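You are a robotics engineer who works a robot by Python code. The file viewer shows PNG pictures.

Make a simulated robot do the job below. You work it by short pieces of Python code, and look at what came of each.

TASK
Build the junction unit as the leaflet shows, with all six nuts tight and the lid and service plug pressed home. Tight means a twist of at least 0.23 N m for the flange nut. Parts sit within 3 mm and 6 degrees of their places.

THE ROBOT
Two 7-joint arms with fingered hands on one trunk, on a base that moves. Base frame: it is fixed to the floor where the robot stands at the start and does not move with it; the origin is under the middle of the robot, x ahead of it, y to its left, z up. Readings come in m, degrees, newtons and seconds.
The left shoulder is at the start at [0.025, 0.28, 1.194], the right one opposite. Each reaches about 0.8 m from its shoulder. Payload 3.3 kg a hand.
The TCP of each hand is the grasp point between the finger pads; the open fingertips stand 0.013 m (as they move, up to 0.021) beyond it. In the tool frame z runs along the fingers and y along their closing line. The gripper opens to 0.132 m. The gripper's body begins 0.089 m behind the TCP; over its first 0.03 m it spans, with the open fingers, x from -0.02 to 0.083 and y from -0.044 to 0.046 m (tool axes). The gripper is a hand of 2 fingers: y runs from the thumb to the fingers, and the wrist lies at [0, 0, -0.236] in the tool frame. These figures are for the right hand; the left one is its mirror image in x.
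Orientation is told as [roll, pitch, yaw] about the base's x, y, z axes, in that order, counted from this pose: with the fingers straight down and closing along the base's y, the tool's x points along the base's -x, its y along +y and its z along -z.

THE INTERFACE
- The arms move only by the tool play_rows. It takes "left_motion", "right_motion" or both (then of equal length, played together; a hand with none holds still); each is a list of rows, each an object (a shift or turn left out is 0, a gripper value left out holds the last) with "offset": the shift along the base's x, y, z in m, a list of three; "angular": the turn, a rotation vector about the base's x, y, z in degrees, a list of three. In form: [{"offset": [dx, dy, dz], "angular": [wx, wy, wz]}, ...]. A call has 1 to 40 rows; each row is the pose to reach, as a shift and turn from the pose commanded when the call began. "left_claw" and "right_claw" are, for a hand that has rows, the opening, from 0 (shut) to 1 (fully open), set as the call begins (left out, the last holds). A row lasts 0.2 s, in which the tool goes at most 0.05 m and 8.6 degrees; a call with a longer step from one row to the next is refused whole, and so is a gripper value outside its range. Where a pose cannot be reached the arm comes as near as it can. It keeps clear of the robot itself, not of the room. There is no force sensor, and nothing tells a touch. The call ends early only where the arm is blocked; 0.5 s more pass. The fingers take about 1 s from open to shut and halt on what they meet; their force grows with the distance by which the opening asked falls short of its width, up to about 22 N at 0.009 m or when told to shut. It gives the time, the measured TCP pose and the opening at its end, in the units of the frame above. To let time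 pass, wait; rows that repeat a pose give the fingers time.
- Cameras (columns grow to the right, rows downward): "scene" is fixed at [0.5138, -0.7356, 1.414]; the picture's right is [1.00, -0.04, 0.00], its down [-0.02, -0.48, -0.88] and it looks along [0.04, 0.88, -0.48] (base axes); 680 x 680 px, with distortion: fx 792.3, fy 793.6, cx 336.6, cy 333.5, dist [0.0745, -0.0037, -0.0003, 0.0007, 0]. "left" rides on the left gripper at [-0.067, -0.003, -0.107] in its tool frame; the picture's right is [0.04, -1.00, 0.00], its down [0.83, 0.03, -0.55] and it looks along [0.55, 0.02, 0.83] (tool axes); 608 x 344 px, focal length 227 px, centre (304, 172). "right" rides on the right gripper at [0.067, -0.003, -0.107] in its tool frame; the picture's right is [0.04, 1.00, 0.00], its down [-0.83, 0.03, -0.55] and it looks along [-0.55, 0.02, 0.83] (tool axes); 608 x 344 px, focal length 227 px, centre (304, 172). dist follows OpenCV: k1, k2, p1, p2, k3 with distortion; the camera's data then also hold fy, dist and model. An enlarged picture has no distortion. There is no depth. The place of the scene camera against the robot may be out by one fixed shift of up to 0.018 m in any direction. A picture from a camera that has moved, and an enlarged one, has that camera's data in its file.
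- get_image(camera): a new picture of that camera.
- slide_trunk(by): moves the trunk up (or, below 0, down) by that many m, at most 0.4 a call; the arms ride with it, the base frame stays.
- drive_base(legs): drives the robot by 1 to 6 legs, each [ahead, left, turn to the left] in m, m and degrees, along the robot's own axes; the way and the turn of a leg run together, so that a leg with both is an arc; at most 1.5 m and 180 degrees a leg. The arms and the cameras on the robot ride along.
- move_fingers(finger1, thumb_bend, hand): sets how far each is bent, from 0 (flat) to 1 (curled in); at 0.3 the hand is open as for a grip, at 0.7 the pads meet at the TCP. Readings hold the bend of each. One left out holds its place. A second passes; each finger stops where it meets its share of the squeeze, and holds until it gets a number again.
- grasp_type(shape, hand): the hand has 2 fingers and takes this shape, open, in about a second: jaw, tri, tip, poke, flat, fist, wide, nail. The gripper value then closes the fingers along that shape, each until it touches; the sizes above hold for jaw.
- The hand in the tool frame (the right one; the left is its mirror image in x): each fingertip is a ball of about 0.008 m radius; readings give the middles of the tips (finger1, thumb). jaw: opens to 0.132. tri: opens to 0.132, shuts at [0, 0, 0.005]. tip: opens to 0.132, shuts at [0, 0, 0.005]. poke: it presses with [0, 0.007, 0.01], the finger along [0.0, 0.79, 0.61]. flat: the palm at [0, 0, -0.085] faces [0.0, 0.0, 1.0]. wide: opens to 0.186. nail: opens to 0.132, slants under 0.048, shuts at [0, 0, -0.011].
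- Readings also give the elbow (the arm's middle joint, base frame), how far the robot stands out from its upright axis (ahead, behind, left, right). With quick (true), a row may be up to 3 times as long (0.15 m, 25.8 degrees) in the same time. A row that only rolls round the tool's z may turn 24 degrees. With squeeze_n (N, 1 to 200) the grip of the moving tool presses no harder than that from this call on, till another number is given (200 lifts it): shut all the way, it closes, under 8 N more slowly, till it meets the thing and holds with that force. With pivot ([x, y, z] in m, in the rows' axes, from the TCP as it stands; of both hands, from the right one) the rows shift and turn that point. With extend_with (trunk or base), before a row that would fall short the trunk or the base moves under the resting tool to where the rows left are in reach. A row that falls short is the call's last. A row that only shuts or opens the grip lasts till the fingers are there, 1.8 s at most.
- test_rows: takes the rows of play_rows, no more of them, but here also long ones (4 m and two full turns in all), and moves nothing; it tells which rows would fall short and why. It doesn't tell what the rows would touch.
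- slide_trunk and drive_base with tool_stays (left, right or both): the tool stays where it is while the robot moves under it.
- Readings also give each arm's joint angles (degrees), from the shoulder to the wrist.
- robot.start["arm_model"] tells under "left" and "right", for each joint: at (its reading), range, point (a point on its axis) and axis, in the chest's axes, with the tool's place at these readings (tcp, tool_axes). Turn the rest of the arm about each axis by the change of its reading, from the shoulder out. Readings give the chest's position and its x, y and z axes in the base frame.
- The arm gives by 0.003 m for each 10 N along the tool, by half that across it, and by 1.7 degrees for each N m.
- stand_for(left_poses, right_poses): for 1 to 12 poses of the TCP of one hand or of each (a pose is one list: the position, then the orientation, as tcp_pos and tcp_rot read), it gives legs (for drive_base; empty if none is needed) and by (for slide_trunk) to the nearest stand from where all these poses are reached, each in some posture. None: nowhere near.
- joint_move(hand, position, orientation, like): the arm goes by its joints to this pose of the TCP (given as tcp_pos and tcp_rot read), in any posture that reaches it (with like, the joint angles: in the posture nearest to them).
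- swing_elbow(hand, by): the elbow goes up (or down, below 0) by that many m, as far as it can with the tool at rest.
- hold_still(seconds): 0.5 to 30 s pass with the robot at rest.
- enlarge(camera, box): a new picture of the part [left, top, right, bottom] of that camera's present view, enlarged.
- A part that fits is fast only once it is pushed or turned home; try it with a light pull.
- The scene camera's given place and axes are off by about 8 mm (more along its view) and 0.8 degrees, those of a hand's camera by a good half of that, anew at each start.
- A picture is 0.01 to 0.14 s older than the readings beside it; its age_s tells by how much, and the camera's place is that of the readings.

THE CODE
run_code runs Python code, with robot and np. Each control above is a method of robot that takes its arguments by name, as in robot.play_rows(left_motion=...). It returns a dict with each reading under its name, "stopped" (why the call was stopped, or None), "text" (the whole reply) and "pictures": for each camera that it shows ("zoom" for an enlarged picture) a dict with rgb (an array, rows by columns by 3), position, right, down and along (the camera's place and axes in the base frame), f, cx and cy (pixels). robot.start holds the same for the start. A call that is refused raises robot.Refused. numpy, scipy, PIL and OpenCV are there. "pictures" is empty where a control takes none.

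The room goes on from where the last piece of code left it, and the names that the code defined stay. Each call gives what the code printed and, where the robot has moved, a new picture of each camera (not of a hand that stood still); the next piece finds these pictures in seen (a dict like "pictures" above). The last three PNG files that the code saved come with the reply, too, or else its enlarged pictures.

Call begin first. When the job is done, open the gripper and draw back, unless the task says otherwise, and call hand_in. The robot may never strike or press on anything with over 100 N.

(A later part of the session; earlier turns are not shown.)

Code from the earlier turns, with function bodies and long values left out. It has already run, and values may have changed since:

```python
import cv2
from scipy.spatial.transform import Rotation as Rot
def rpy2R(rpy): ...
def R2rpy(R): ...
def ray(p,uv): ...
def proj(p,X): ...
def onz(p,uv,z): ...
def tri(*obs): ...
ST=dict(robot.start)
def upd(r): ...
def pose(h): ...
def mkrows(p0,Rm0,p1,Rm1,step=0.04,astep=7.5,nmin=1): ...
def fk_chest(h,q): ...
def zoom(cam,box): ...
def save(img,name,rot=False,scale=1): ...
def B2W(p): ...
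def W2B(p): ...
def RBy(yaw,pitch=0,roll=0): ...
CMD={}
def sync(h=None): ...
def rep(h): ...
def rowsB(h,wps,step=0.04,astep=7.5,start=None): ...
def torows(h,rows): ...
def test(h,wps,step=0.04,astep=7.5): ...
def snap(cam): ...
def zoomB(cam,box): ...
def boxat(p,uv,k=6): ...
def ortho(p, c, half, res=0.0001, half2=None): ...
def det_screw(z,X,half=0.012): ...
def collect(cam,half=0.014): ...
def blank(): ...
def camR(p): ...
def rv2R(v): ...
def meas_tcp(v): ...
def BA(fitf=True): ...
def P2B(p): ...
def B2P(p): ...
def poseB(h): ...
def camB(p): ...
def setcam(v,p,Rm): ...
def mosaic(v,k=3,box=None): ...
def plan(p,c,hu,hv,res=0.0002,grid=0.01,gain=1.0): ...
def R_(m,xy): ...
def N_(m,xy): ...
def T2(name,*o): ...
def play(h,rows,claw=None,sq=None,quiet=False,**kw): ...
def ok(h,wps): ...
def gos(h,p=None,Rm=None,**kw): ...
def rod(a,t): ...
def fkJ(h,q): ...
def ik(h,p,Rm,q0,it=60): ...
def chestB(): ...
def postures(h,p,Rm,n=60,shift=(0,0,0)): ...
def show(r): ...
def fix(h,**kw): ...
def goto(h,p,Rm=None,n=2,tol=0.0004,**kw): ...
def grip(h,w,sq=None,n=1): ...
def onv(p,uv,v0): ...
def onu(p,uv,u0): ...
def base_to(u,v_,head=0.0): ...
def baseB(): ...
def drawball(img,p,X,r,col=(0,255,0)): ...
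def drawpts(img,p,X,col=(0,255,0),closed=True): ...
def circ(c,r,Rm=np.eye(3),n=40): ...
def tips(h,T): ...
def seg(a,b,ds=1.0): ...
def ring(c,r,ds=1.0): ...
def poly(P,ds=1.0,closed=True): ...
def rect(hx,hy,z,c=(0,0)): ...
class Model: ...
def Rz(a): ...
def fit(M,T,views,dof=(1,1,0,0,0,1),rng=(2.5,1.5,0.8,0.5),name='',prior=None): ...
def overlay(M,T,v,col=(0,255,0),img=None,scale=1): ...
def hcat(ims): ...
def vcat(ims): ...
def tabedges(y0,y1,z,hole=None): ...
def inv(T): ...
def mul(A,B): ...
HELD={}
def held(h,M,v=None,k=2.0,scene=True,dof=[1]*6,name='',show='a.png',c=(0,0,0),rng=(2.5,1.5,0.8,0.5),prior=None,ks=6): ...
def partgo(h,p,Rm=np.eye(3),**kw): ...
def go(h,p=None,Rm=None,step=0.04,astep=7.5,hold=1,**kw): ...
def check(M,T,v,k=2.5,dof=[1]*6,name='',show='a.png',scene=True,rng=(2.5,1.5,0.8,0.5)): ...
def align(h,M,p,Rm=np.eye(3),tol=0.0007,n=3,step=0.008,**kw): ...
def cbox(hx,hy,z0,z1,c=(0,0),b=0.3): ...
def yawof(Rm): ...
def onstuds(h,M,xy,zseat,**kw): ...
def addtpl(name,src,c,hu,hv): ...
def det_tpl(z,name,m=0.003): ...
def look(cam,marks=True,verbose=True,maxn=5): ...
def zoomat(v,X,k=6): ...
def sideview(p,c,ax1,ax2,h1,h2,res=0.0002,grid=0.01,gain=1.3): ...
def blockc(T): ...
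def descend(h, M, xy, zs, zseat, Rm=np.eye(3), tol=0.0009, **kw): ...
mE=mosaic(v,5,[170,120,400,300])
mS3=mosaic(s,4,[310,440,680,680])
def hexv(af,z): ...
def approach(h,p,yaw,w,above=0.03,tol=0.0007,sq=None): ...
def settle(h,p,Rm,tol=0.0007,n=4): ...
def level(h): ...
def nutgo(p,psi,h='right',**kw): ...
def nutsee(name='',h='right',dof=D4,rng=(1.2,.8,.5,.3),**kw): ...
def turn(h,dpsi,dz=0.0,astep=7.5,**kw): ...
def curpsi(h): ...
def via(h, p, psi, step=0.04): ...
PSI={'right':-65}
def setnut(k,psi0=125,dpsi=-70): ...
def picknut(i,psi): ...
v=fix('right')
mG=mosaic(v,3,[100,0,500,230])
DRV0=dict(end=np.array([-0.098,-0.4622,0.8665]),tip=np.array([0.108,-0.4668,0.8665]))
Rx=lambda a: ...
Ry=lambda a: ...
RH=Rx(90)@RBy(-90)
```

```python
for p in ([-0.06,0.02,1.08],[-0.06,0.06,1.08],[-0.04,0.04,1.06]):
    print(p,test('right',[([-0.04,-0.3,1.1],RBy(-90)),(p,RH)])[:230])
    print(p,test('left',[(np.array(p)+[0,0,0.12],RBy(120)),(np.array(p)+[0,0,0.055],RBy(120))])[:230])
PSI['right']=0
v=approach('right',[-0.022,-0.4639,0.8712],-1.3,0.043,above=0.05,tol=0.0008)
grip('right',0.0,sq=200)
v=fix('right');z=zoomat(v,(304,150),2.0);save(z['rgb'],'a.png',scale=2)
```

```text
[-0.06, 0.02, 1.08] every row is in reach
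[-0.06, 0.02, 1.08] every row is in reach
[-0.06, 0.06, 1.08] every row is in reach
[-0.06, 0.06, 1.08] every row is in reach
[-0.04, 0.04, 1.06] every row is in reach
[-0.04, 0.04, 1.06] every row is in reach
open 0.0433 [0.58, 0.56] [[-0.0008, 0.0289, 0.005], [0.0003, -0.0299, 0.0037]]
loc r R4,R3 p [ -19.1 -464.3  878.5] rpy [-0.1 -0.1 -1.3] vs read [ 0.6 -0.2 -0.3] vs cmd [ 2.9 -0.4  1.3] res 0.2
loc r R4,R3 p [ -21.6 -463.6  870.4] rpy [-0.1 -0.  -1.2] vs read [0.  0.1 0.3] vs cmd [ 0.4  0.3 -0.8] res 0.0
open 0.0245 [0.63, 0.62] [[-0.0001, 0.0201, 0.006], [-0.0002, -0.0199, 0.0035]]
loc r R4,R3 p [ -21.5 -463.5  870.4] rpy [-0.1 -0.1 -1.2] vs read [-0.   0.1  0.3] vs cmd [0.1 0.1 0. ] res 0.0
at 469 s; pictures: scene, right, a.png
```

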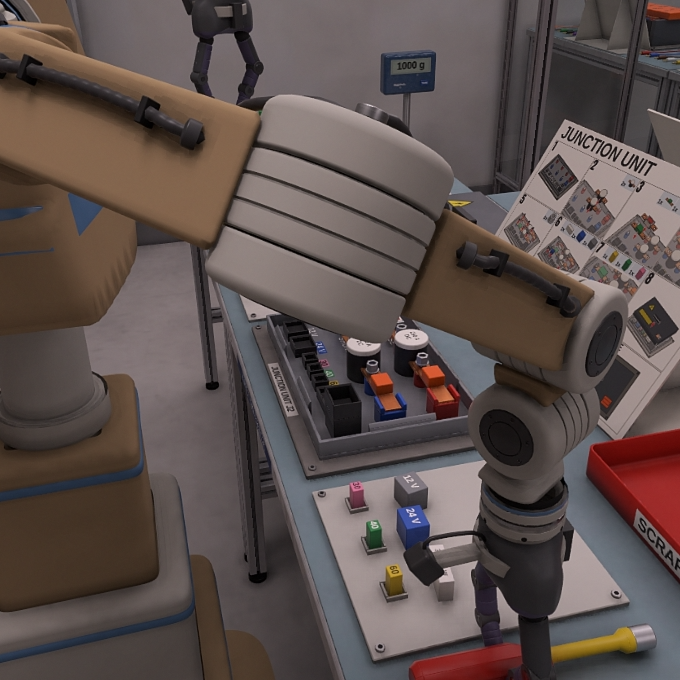

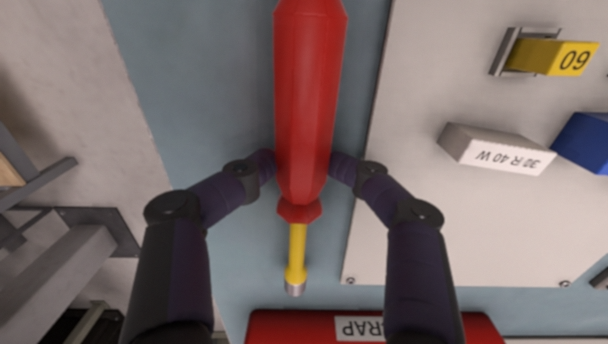

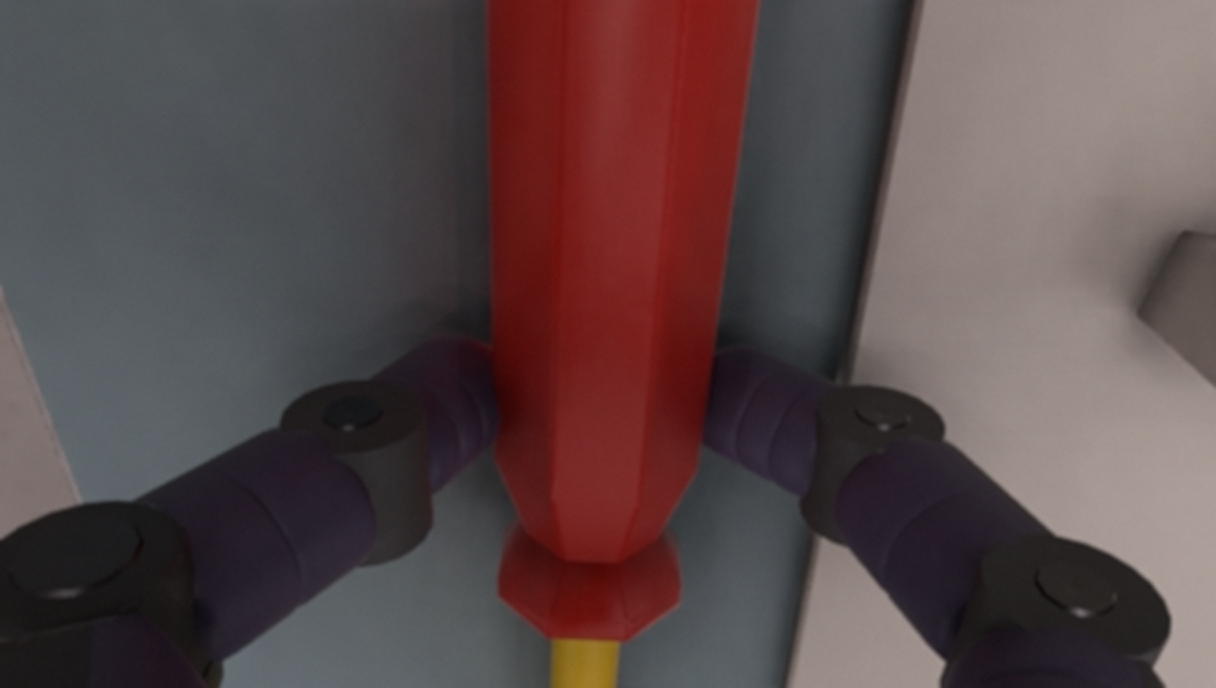

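```python
Tdg=v['T'];im0=v['rgb'].copy()
go('right',CMD['right'][0]+[0,0,0.012],step=0.003,quiet=True);v=look('right');im1=v['rgb'].copy();print(ST['right_opening'])
go('right',CMD['right'][0]+[0,0,0.04],step=0.01,quiet=True);upd(robot.hold_still(seconds=1.0));v=fix('right');print(ST['right_opening'])
save(hcat([im0[:,200:400],im1[:,200:400],v['rgb'][:,200:400]]),'a.png',scale=2)
```

```text
loc r R4,R3 p [ -21.8 -464.8  882.1] rpy [ 0.   0.3 -1.3] vs read [ 0.4 -0.  -0.1] vs cmd [-0.3 -1.3 -0.4] res 0.4
0.0245
loc r R4,R3,U3 p [ -22.6 -463.9  922.8] rpy [ 0.1  0.4 -1.3] vs read [ 1.1 -0.5  0.3] vs cmd [-1.1 -0.4  0.4] res 0.4
0.0245
at 472 s; pictures: scene, right, a.png
```

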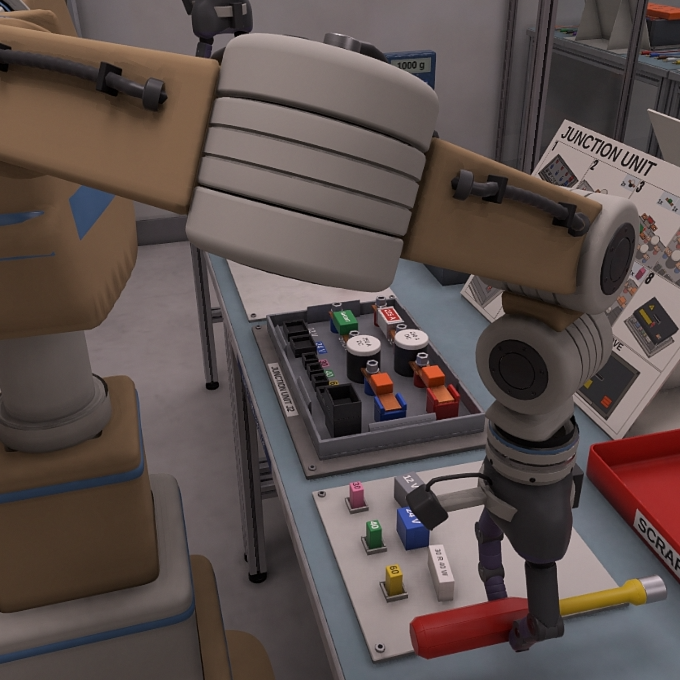

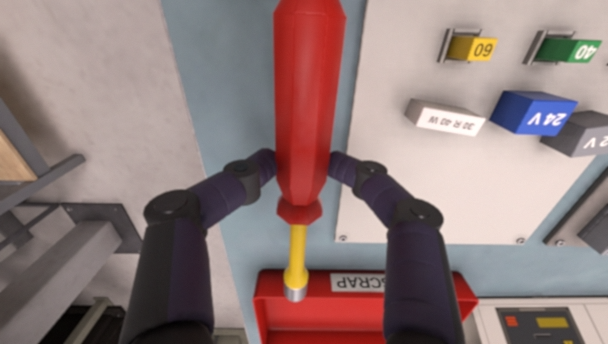

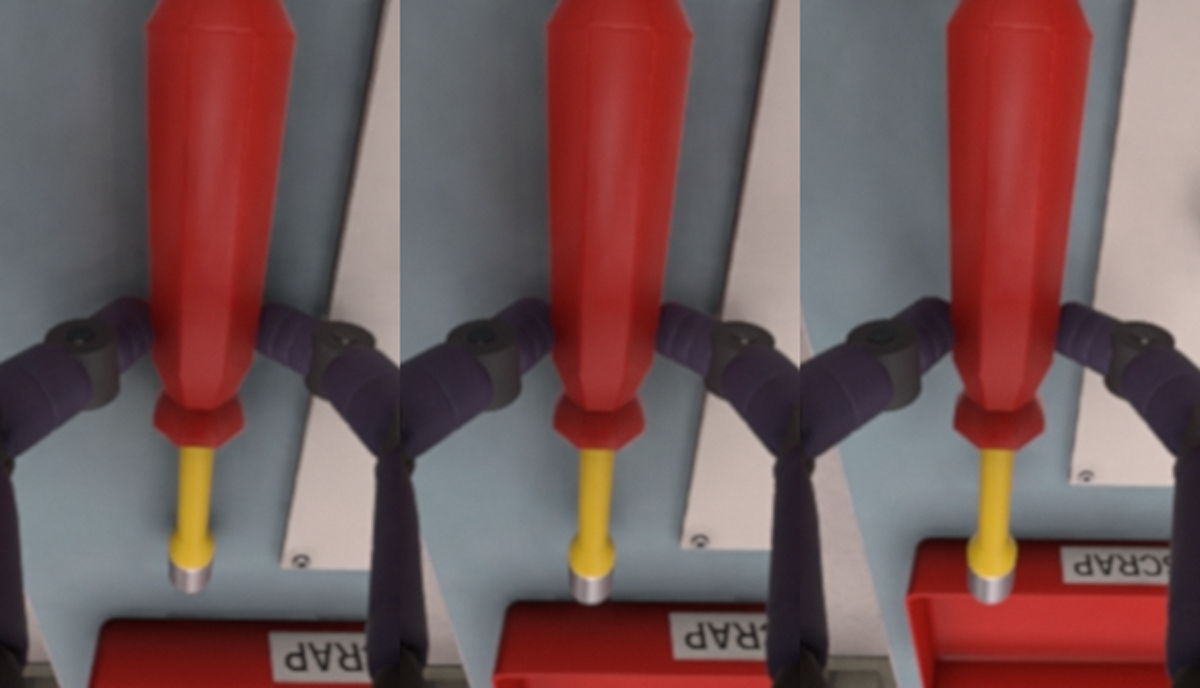

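```python
go('right',CMD['right'][0]+[0,0,0.08],step=0.02,quiet=True)
gos('right',[-0.04,-0.3,1.08],RBy(-90),step=0.025,astep=5)
gos('right',[-0.04,-0.15,1.08],RH,step=0.02,astep=4)
gos('right',[-0.04,0.03,1.08],RH,step=0.02)
print(ST['right_opening'])
```

```text
r t478 p [-0.0399 -0.2975  1.0791] rpy [ -0.1  -0.4 -90.1] err mm [ 0.1  2.5 -0.9] deg [-0.4   0.1  -0.06] open 0.0253 q [122.0, 38.1, -118.2, 118.6, -71.9, 17.8, 167.0]
r t483 p [-0.0397 -0.1504  1.0794] rpy [ -31.4   89.4 -121.3] err mm [ 0.3 -0.4 -0.6] deg [-0.51  0.31  0.14] open 0.0252 q [66.2, 57.6, -108.7, 98.9, 14.3, 49.2, 150.9]
r t486 p [-0.0371  0.0282  1.0815] rpy [ -25.5   89.4 -115.5] err mm [ 2.9 -1.8  1.5] deg [-0.54  0.26  0.04] open 0.0252 q [63.1, 32.0, -104.1, 97.8, 12.6, 24.5, 150.6]
0.0252
at 486 s; pictures: scene, right
```

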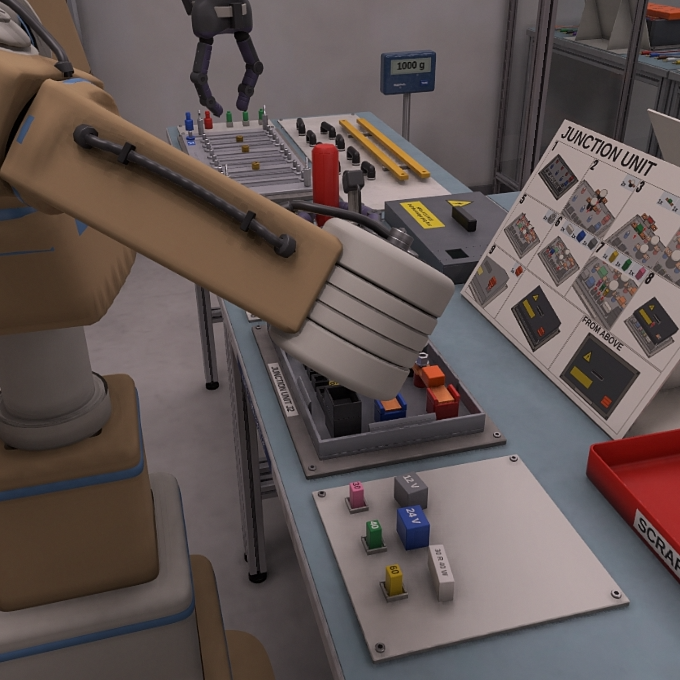

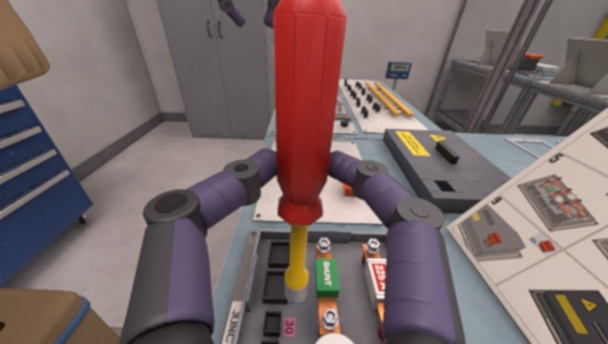

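```python
sync('left');grip('left',0.10,sq=200)
gos('left',[-0.04,0.14,1.16],RBy(90))
vl=fix('left');vr=fix('right')
mH=mosaic(vl,5,[240,100,360,300]);mI=mosaic(vr,4,[240,0,370,320])
Xc=vr['T'][0]+vr['T'][1]@np.array([0,0,0.004])
a=sideview(mH,Xc+[0,0,-0.025],[1,0,0],[0,0,1],0.03,0.12,0.0002,gain=1.3);b=sideview(mI,Xc+[0,0,-0.025],[1,0,0],[0,0,1],0.03,0.12,0.0002,gain=1.1)
save(hcat([mH['rgb'][::-1,::-1],a,b]),'a.png');print(Xc)
```

```text
open 0.0998 [0.4, 0.41] [[-0.0003, 0.0582, 0.0059], [-0.0003, -0.0583, 0.0048]]
l t489 p [-0.0406  0.1382  1.1584] rpy [ 0.1 -0.2 90.1] err mm [-0.6 -1.8 -1.6] deg [0.2  0.1  0.14] open 0.0998 q [133.6, 18.3, -113.7, 111.0, -67.1, 34.8, 1.4]
loc l U2,L1,U4,L3 p [ -39.8  138.8 1158.2] rpy [ 0.1 -0.3 90.1] vs read [0.1 0.3 0.3] vs cmd [ 0.2 -1.2 -1.8] res 0.5
loc r U2,L1 p [ -37.9   29.2 1081.7] rpy [ -27.2   89.5 -117.1] vs read [-0.2 -0.3 -0.3] vs cmd [ 2.1 -0.8  1.7] res 0.3
[-0.0379  0.0332  1.0817]
at 489 s; pictures: scene, right, left, a.png
```

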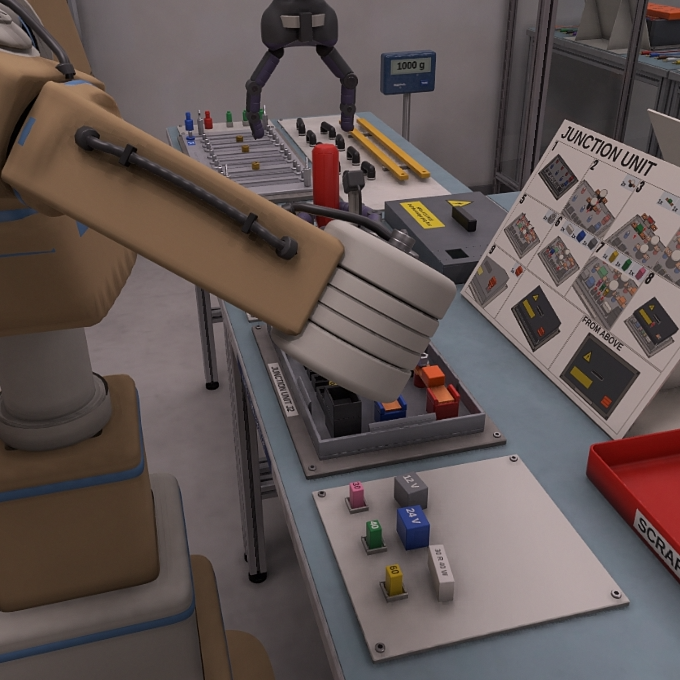

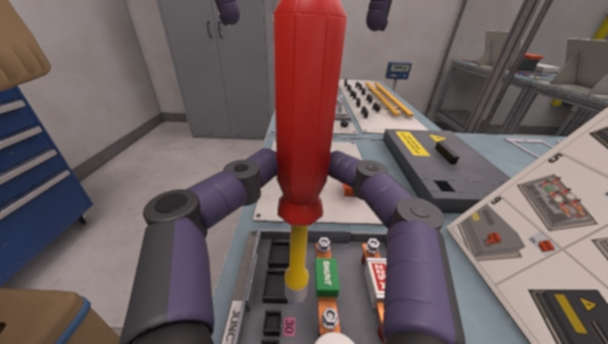

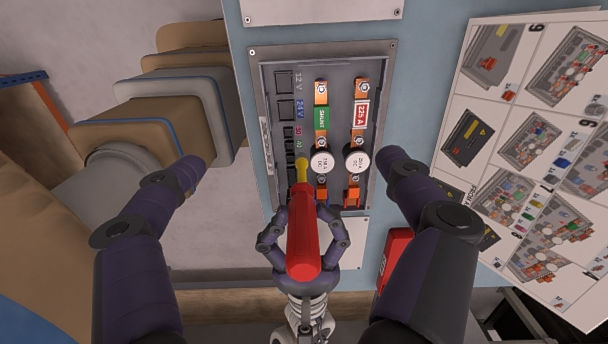

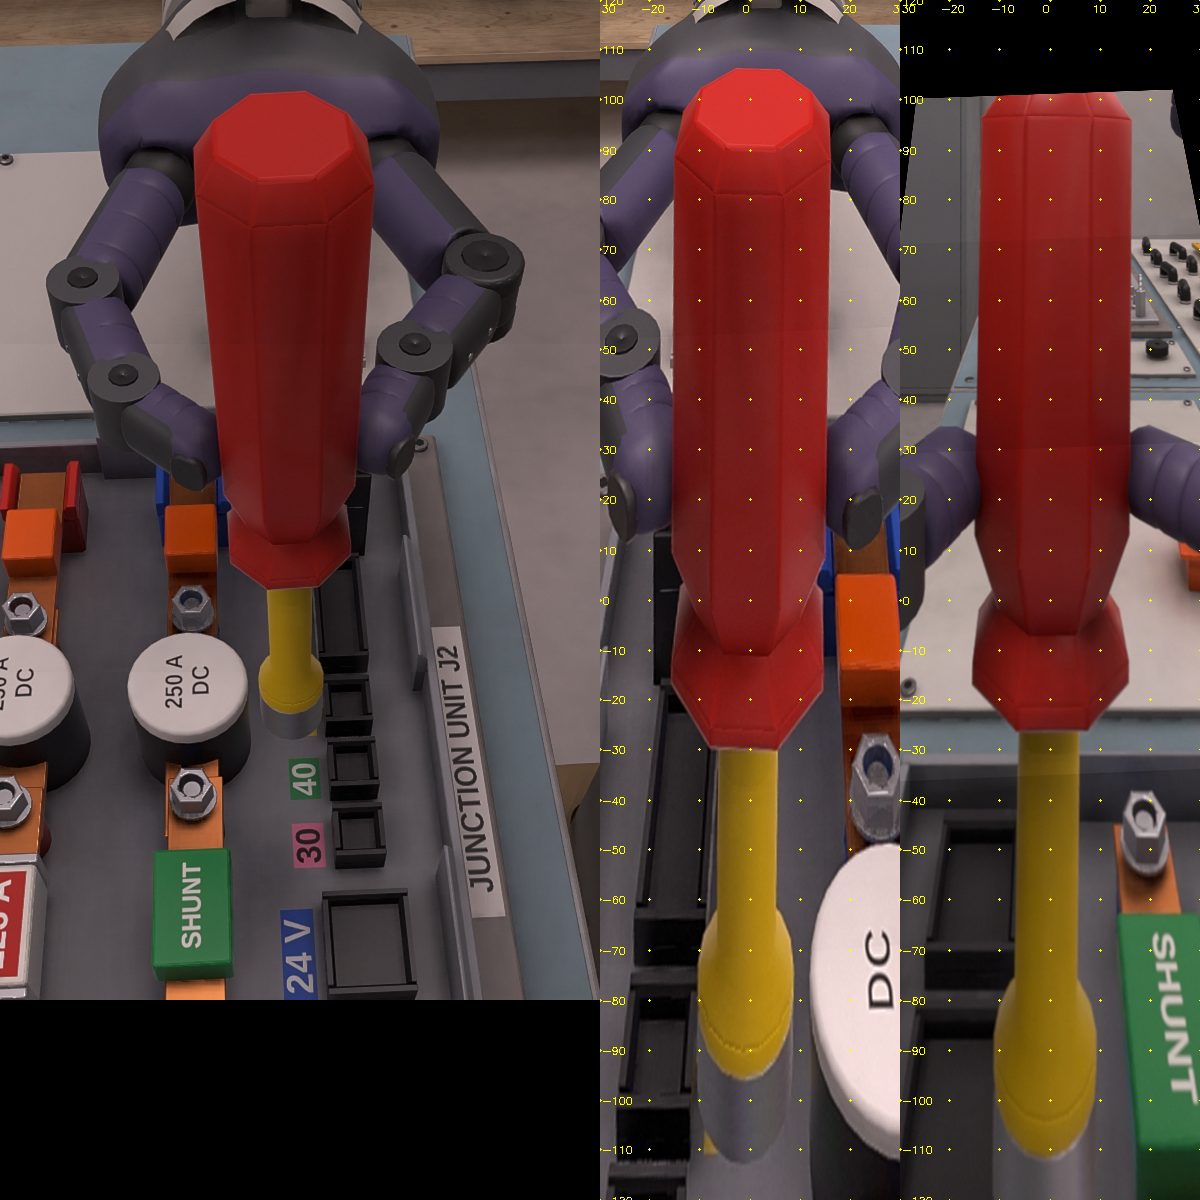

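```python
class Drv(Model):
    def __init__(s,handle=True,L=206,ap=15.0):
        s.handle=handle;s.ap=ap;s.L=L
        s.round=[(0,9.8),(25,9.9),(31,6),(94,6)];s.oct=[(94,ap),(98,ap),(106,10),(121,ap),(L-7,ap),(L,11)]
        s.P=np.zeros((1,3));s.D=s.P
    def inside(s,X):
        z=X[...,2];rr=np.hypot(X[...,0],X[...,1])
        a=np.maximum(np.maximum(abs(X[...,0]),abs(X[...,1])),(abs(X[...,0])+abs(X[...,1]))/np.sqrt(2))
        return ((z>.2)&(z<94)&(rr<np.interp(z,*zip(*s.round))-.25))|((z>=94)&(z<s.L-.2)&(a<np.interp(z,*zip(*s.oct))-.25))
    def vis(s,camp):
        c=camp*1000;d=np.hypot(c[0],c[1]);a0=np.arctan2(c[1],c[0]);E=[]
        for r,z0,z1 in[(9.8,0.5,24),(6,32,93)]:
            for sg in(-1,1):
                a=a0+sg*np.arccos(r/d);E.append(seg((r*np.cos(a),r*np.sin(a),z0),(r*np.cos(a),r*np.sin(a),z1),0.7))
        E+=[ring((0,0,0.3),9.7,0.5),ring((0,0,18),9.85,0.5)]
        if s.handle:
            ov=lambda ap,z:[(ap/np.cos(np.pi/8)*np.cos(a),ap/np.cos(np.pi/8)*np.sin(a),z) for a in np.radians(22.5+45*np.arange(8))]
            E+=poly(ov(s.ap,94))+poly(ov(11,s.L))
            for a,b in zip(ov(s.ap,122),ov(s.ap,s.L-8)): E.append(seg(a,b,1.5))
        s.P=np.vstack([e[0] for e in E])/1000;s.D=np.vstack([e[1] for e in E])
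        dd=camp-s.P;dd/=np.linalg.norm(dd,axis=1)[:,None]
        return ~s.inside((s.P[:,None]+dd[:,None]*np.arange(0.001,0.25,0.001)[None,:,None])*1000).any(1)
MD=Drv()
Tl=fit(MD,(DRV0['tip'],Ry(-90)@np.eye(3)),[mG,mE,mS3],dof=[1]*6,rng=(5,3,2,1,.6),name='lying')
T0=(Xc+[-0.001,-0.005,-0.130],Rx(-2.5))
T=fit(MD,T0,[mH,mI],dof=[1]*6,rng=(5,3,2,1,.6),name='upright')
save(hcat([overlay(MD,T,mH),overlay(MD,T,mI)]),'a.png');save(overlay(MD,Tl,mG,scale=1.5)[300:750,200:1500],'b.png')
```

```text
fit lying [ 107.57 -467.46  865.39] rpy [-90.76 -88.33  88.91] n [708, 694, 619] med 0.07
fit upright [-39.17  28.1  952.9 ] rpy [-2.7   0.76  0.92] n [605, 483] med 0.09
at 489 s; pictures: a.png, b.png
```

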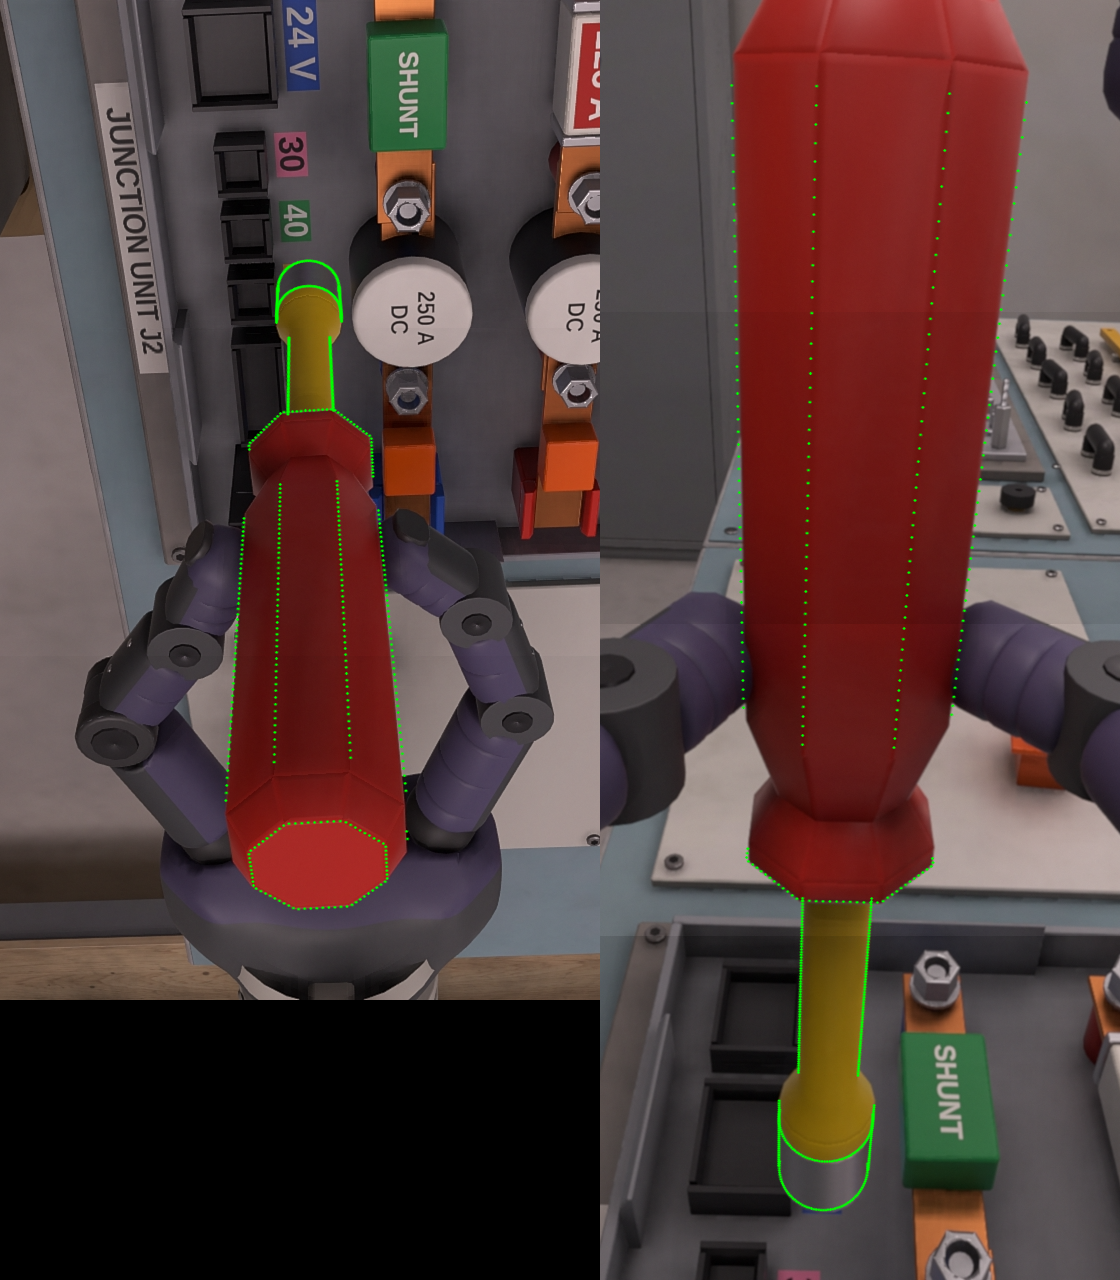

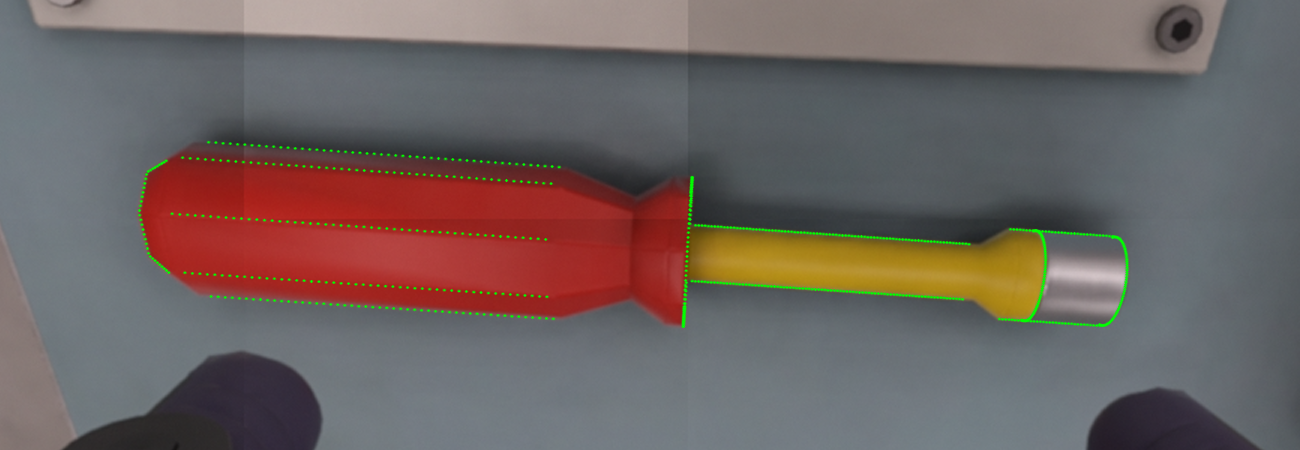

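```python
HELD['right']=mul(inv(vr['T']),T);GR_drv=HELD['right']
Tt=mul((T[0]+[0,0.005,0],np.eye(3)),inv(HELD['right']));gos('right',Tt[0],Tt[1],astep=2)
def drvsee(hs=('left',),scene=False,T0=None,dof=[1]*6,name='',rng=(3,2,1,.6),show='a.png',M=None,ks=(5,3.5)):
    M=M or MD;vs=[];V={}
    for h in hs:
        v=V[h]=look(h)
        if T0 is None: T0=mul(v['T'],HELD[h])
        vs.append(zoomat(v,T0[0]+T0[1]@[0,0,0.02],ks[0]));vs.append(zoomat(v,T0[0]+T0[1]@[0,0,0.13],2))
    if scene:
        s=look('scene');vs.append(zoomat(s,T0[0]+T0[1]@[0,0,0.035],6))
    T=fit(M,T0,vs,dof=dof,rng=rng,name=name)
    if show: save(hcat([vcat([overlay(M,T,x) for x in vs[i:i+2]]) for i in range(0,len(vs),2)]),show)
    return T,V
fix('left');T,V=drvsee(('right','left'),name='upright')
grip('left',0.046)
top=T[0]+T[1]@[0,0,0.168]
gos('left',CMD['left'][0]+[0,0,0.04],quiet=True);gos('left',top+[0,0,0.075],RBy(90+yawof(T[1])),step=0.02);fix('left')
go('left',top+[0,0,0.02],T[1]@RBy(90),step=0.01,quiet=True);fix('left')
T,V=drvsee(('right','left'),name='upright');top=T[0]+T[1]@[0,0,0.168]
v=settle('left',top,T[1]@RBy(90),tol=0.0006)
T,V=drvsee(('right','left'),name='upright');print(mul(inv(V['left']['T']),T))
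```

```text
r t491 p [-0.0405  0.0293  1.0799] rpy [173.3  87.6  82.5] err mm [-0.9  1.1 -1.7] deg [0.13 0.2  0.05] open 0.0252 q [60.2, 31.6, -103.6, 97.1, 15.2, 25.3, 148.7]
loc l U2,L1,U4,L3 p [ -39.8  138.8 1158.3] rpy [ 0.1 -0.3 90.1] vs read [0.1 0.3 0.3] vs cmd [-0.   0.   0.1] res 0.4
loc r U2,L1,L3 p [ -40.3   30.1 1079.9] rpy [173.4  87.7  82.5] vs read [ 0.1  1.1 -0.2] vs cmd [-0.8  2.  -1.7] res 0.7
loc l U2,L1,U4,L3 p [ -39.8  138.8 1158.3] rpy [ 0.1 -0.3 90.1] vs read [0.1 0.3 0.3] vs cmd [-0. -0. -0.] res 0.4
fit upright [-40.46  35.31 951.13] rpy [0.04 0.31 0.04] n [270, 205, 354, 621] med 0.09
open 0.0387 [0.62, 0.57] [[-0.0006, 0.0224, 0.0028], [0.0, -0.0269, 0.0035]]
l t495 p [-0.0398  0.0364  1.1948] rpy [-0.2  0.  90. ] err mm [-0.2  1.2  0.7] deg [ 0.  -0.2 -0. ] open 0.0455 q [135.5, 0.1, -108.9, 92.7, -68.6, 43.9, 3.9]
loc l  p [ -39.3   36.1 1195.1] rpy [-0.2  0.  90.2] vs read [0. 0. 0.] vs cmd [0.3 0.9 1. ] res 0.0
loc l  p [ -40.9   36.3 1138.5] rpy [ 0.   0.  89.6] vs read [0. 0. 0.] vs cmd [-1.3  1.1 -0.6] res 0.0
loc r U2,L1,L3 p [ -40.2   29.8 1080.3] rpy [173.1  87.7  82.1] vs read [-0.   0.9  0.2] vs cmd [-0.6  1.6 -1.3] res 0.4
loc l  p [ -40.9   36.3 1138.5] rpy [ 0.   0.  89.6] vs read [0. 0. 0.] vs cmd [0. 0. 0.] res 0.0
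fit upright [-40.55  35.7  951.05] rpy [0.24 0.22 2.26] n [239, 203, 324, 499] med 0.11
loc l  p [ -39.7   34.3 1118.1] rpy [ 0.8 -0.4 92.6] vs read [0. 0. 0.] vs cmd [ 0.1 -0.7 -1. ] res 0.0
loc l  p [ -39.7   34.3 1118.3] rpy [ 0.8 -0.4 92.6] vs read [0. 0. 0.] vs cmd [ 0.1 -0.5 -0.4] res 0.0
loc l  p [ -39.7   34.2 1120.2] rpy [ 0.8 -0.4 92.6] vs read [0. 0. 0.] vs cmd [ 0.1 -0.6  1.4] res 0.0
loc l  p [ -40.3   35.5 1120. ] rpy [ 0.8 -0.4 92.6] vs read [0. 0. 0.] vs cmd [-0.4  0.7  0.6] res 0.0
loc r U2,L1,L3 p [ -39.9   29.7 1080.4] rpy [174.1  87.7  83.2] vs read [-0.2 -0.3  0.1] vs cmd [-0.3  1.6 -1.2] res 0.4
loc l  p [ -40.3   35.5 1120. ] rpy [ 0.8 -0.4 92.6] vs read [0. 0. 0.] vs cmd [0. 0. 0.] res 0.0
fit upright [-41.24  35.56 951.05] rpy [0.3  0.26 2.47] n [115, 152, 308, 463] med 0.09
(array([ 0.001 , -0.0014,  0.169 ]), array([[ 0.0028, -1.    , -0.0016],
       [-1.    , -0.0028,  0.0093],
       [-0.0093,  0.0016, -1.    ]]))
at 500 s; pictures: scene, right, left, a.png
```

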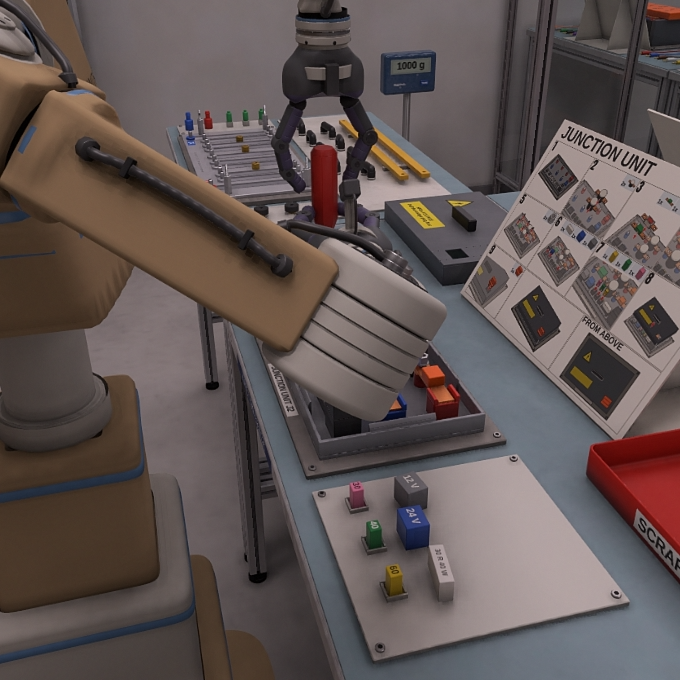

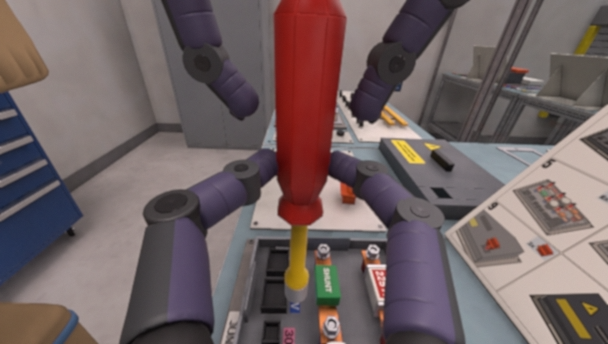

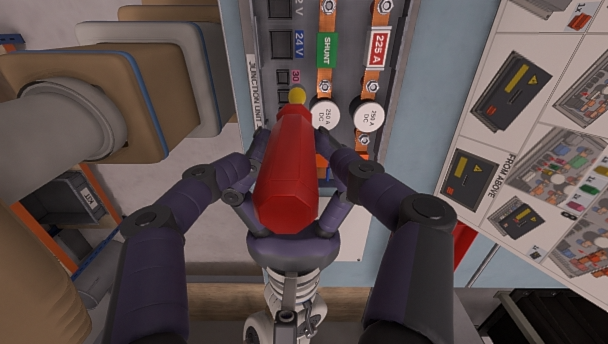

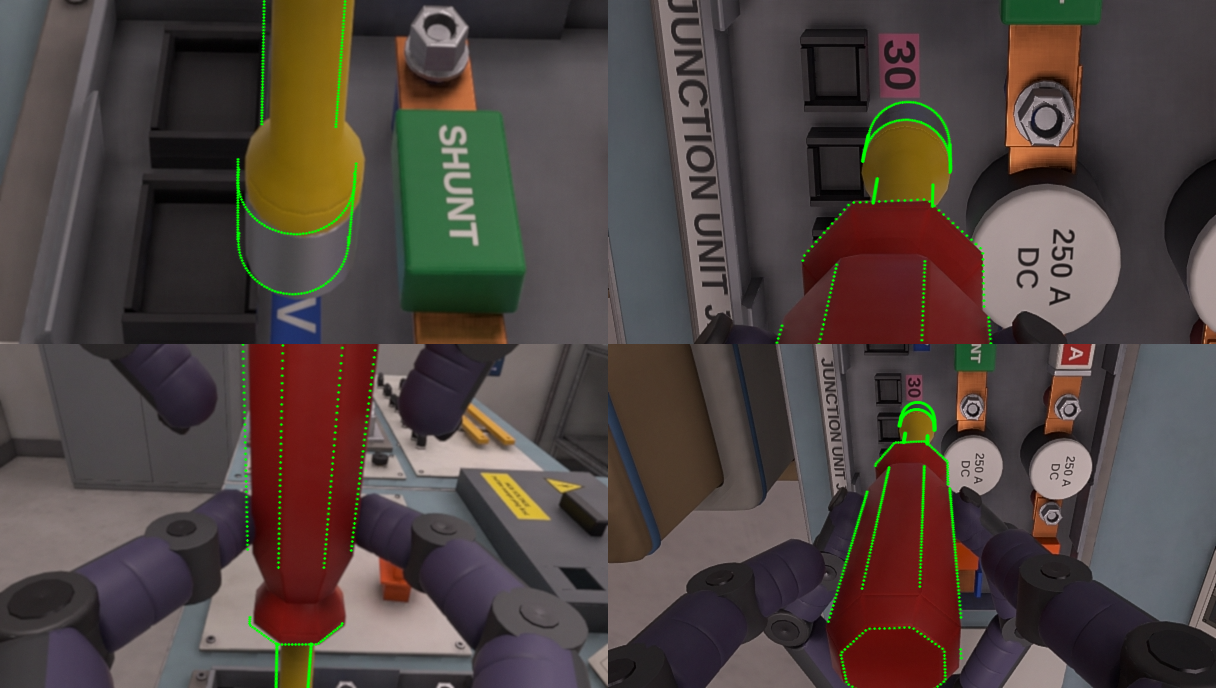

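```python
grip('left',0.0,sq=200,n=2)
assert 0.022<ST['left_opening']<0.031
grip('right',0.05,sq=200,n=2)
HELD['left']=mul(inv(V['left']['T']),T)
go('right',CMD['right'][0]+[0,-0.06,0],step=0.01,quiet=True)
T,V=drvsee(('left','right'),name='in left');HELD['left']=mul(inv(V['left']['T']),T);print(HELD['left'],ST['left_opening'])
```

```text
open 0.0255 [0.63, 0.62] [[0.0, 0.0196, 0.0048], [0.0003, -0.0206, 0.0042]]
open 0.0513 [0.55, 0.54] [[-0.0004, 0.0333, 0.005], [0.0007, -0.0338, 0.0037]]
loc l  p [ -39.8   35.1 1119.3] rpy [ 0.8 -0.4 92.6] vs read [0. 0. 0.] vs cmd [ 0.5 -0.4 -0.7] res 0.0
loc r U2,L1,L3 p [ -41.6  -30.5 1081.4] rpy [173.8  87.6  83. ] vs read [-0.  0. -0.] vs cmd [-2.   1.4 -0.2] res 0.4
fit in left [-40.54  35.27 951.31] rpy [0.01 0.25 2.55] n [309, 469, 255, 359] med 0.15
(array([ 0.0009, -0.0016,  0.168 ]), array([[ 0.0016, -1.    , -0.0067],
       [-1.    , -0.0016,  0.0096],
       [-0.0096,  0.0067, -0.9999]])) 0.0252
at 505 s; pictures: scene, right, left, a.png
```

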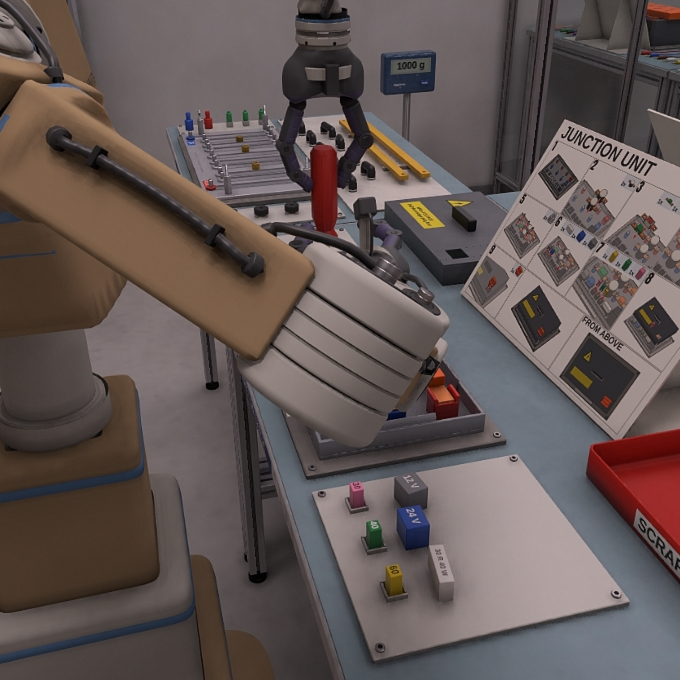

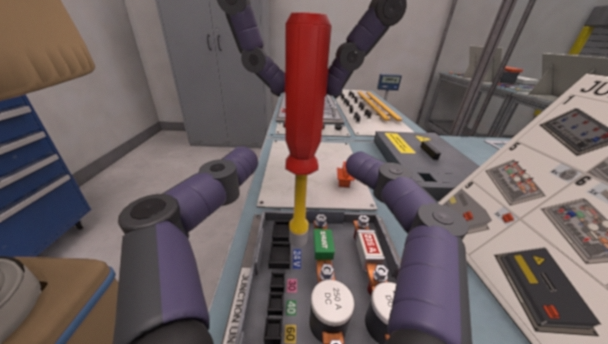

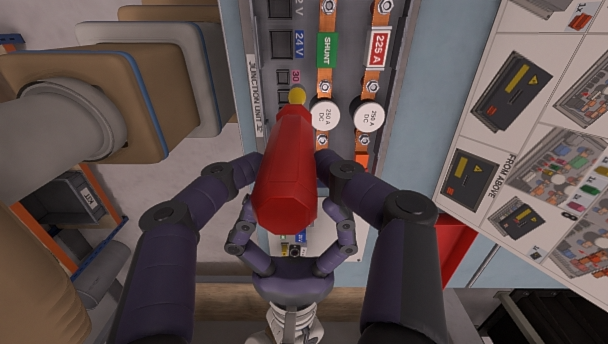

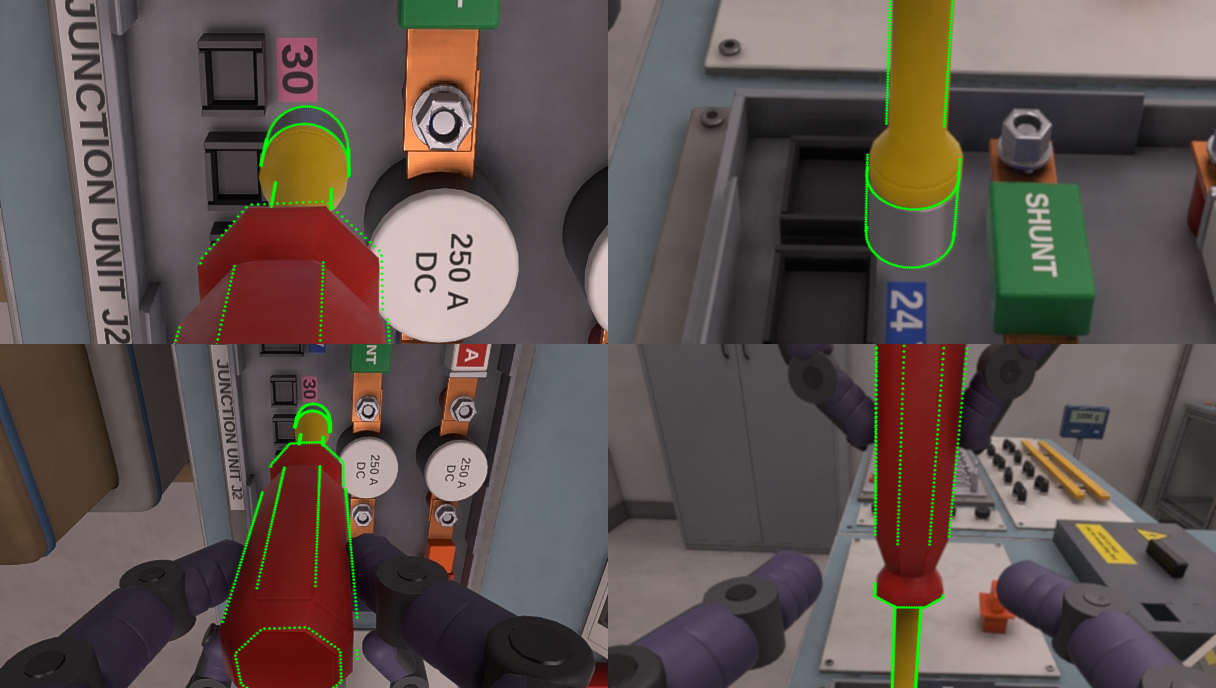

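```python
PSI['left']=92
via('left',[-0.04,0.15,1.17],180,step=0.02)
Rt=Rx(-62)@RBy(180);print(Rt[:,2])
gos('left',[-0.04,0.18,1.195],Rt,step=0.015,astep=4)
T,V=drvsee(('left','right'),name='tilted',show=None);print(mul(inv(V['left']['T']),T))
z=zoomat(V['right'],T[0],6);a=sideview(z,T[0],T[1][:,0],T[1][:,1],0.014,0.014,0.00004,grid=0.005,gain=1.8)
save(hcat([cv2.resize(z['rgb'],None,fx=2,fy=2,interpolation=cv2.INTER_CUBIC),a]),'a.png')
```

```text
[ 0.     -0.8829 -0.4695]
l t512 p [-0.0397  0.1788  1.1945] rpy [ 61.9   0.4 179.9] err mm [ 0.3 -1.2 -0.5] deg [ 0.1  -0.4  -0.06] open 0.0252 q [114.4, 73.7, -111.5, 115.2, -32.9, 45.8, 68.1]
loc l L3,U4 p [ -39.8  179.6 1194.1] rpy [ 61.9   0.4 180. ] vs read [0.5 0.1 0.4] vs cmd [ 0.2 -0.4 -0.9] res 0.5
loc r U2,L1,L3 p [ -41.5  -27.4 1081.8] rpy [173.   87.8  82.1] vs read [-0.2 -0.4  0. ] vs cmd [-2.   4.5  0.2] res 0.3
fit tilted [ -38.57   32.96 1112.43] rpy [-1.18 60.58 88.82] n [329, 537, 332, 480] med 0.09
(array([ 0.0007, -0.003 ,  0.1678]), array([[ 0.0029, -1.    ,  0.0005],
       [-0.9997, -0.0029,  0.0229],
       [-0.0229, -0.0005, -0.9997]]))
at 512 s; pictures: scene, left, a.png
```

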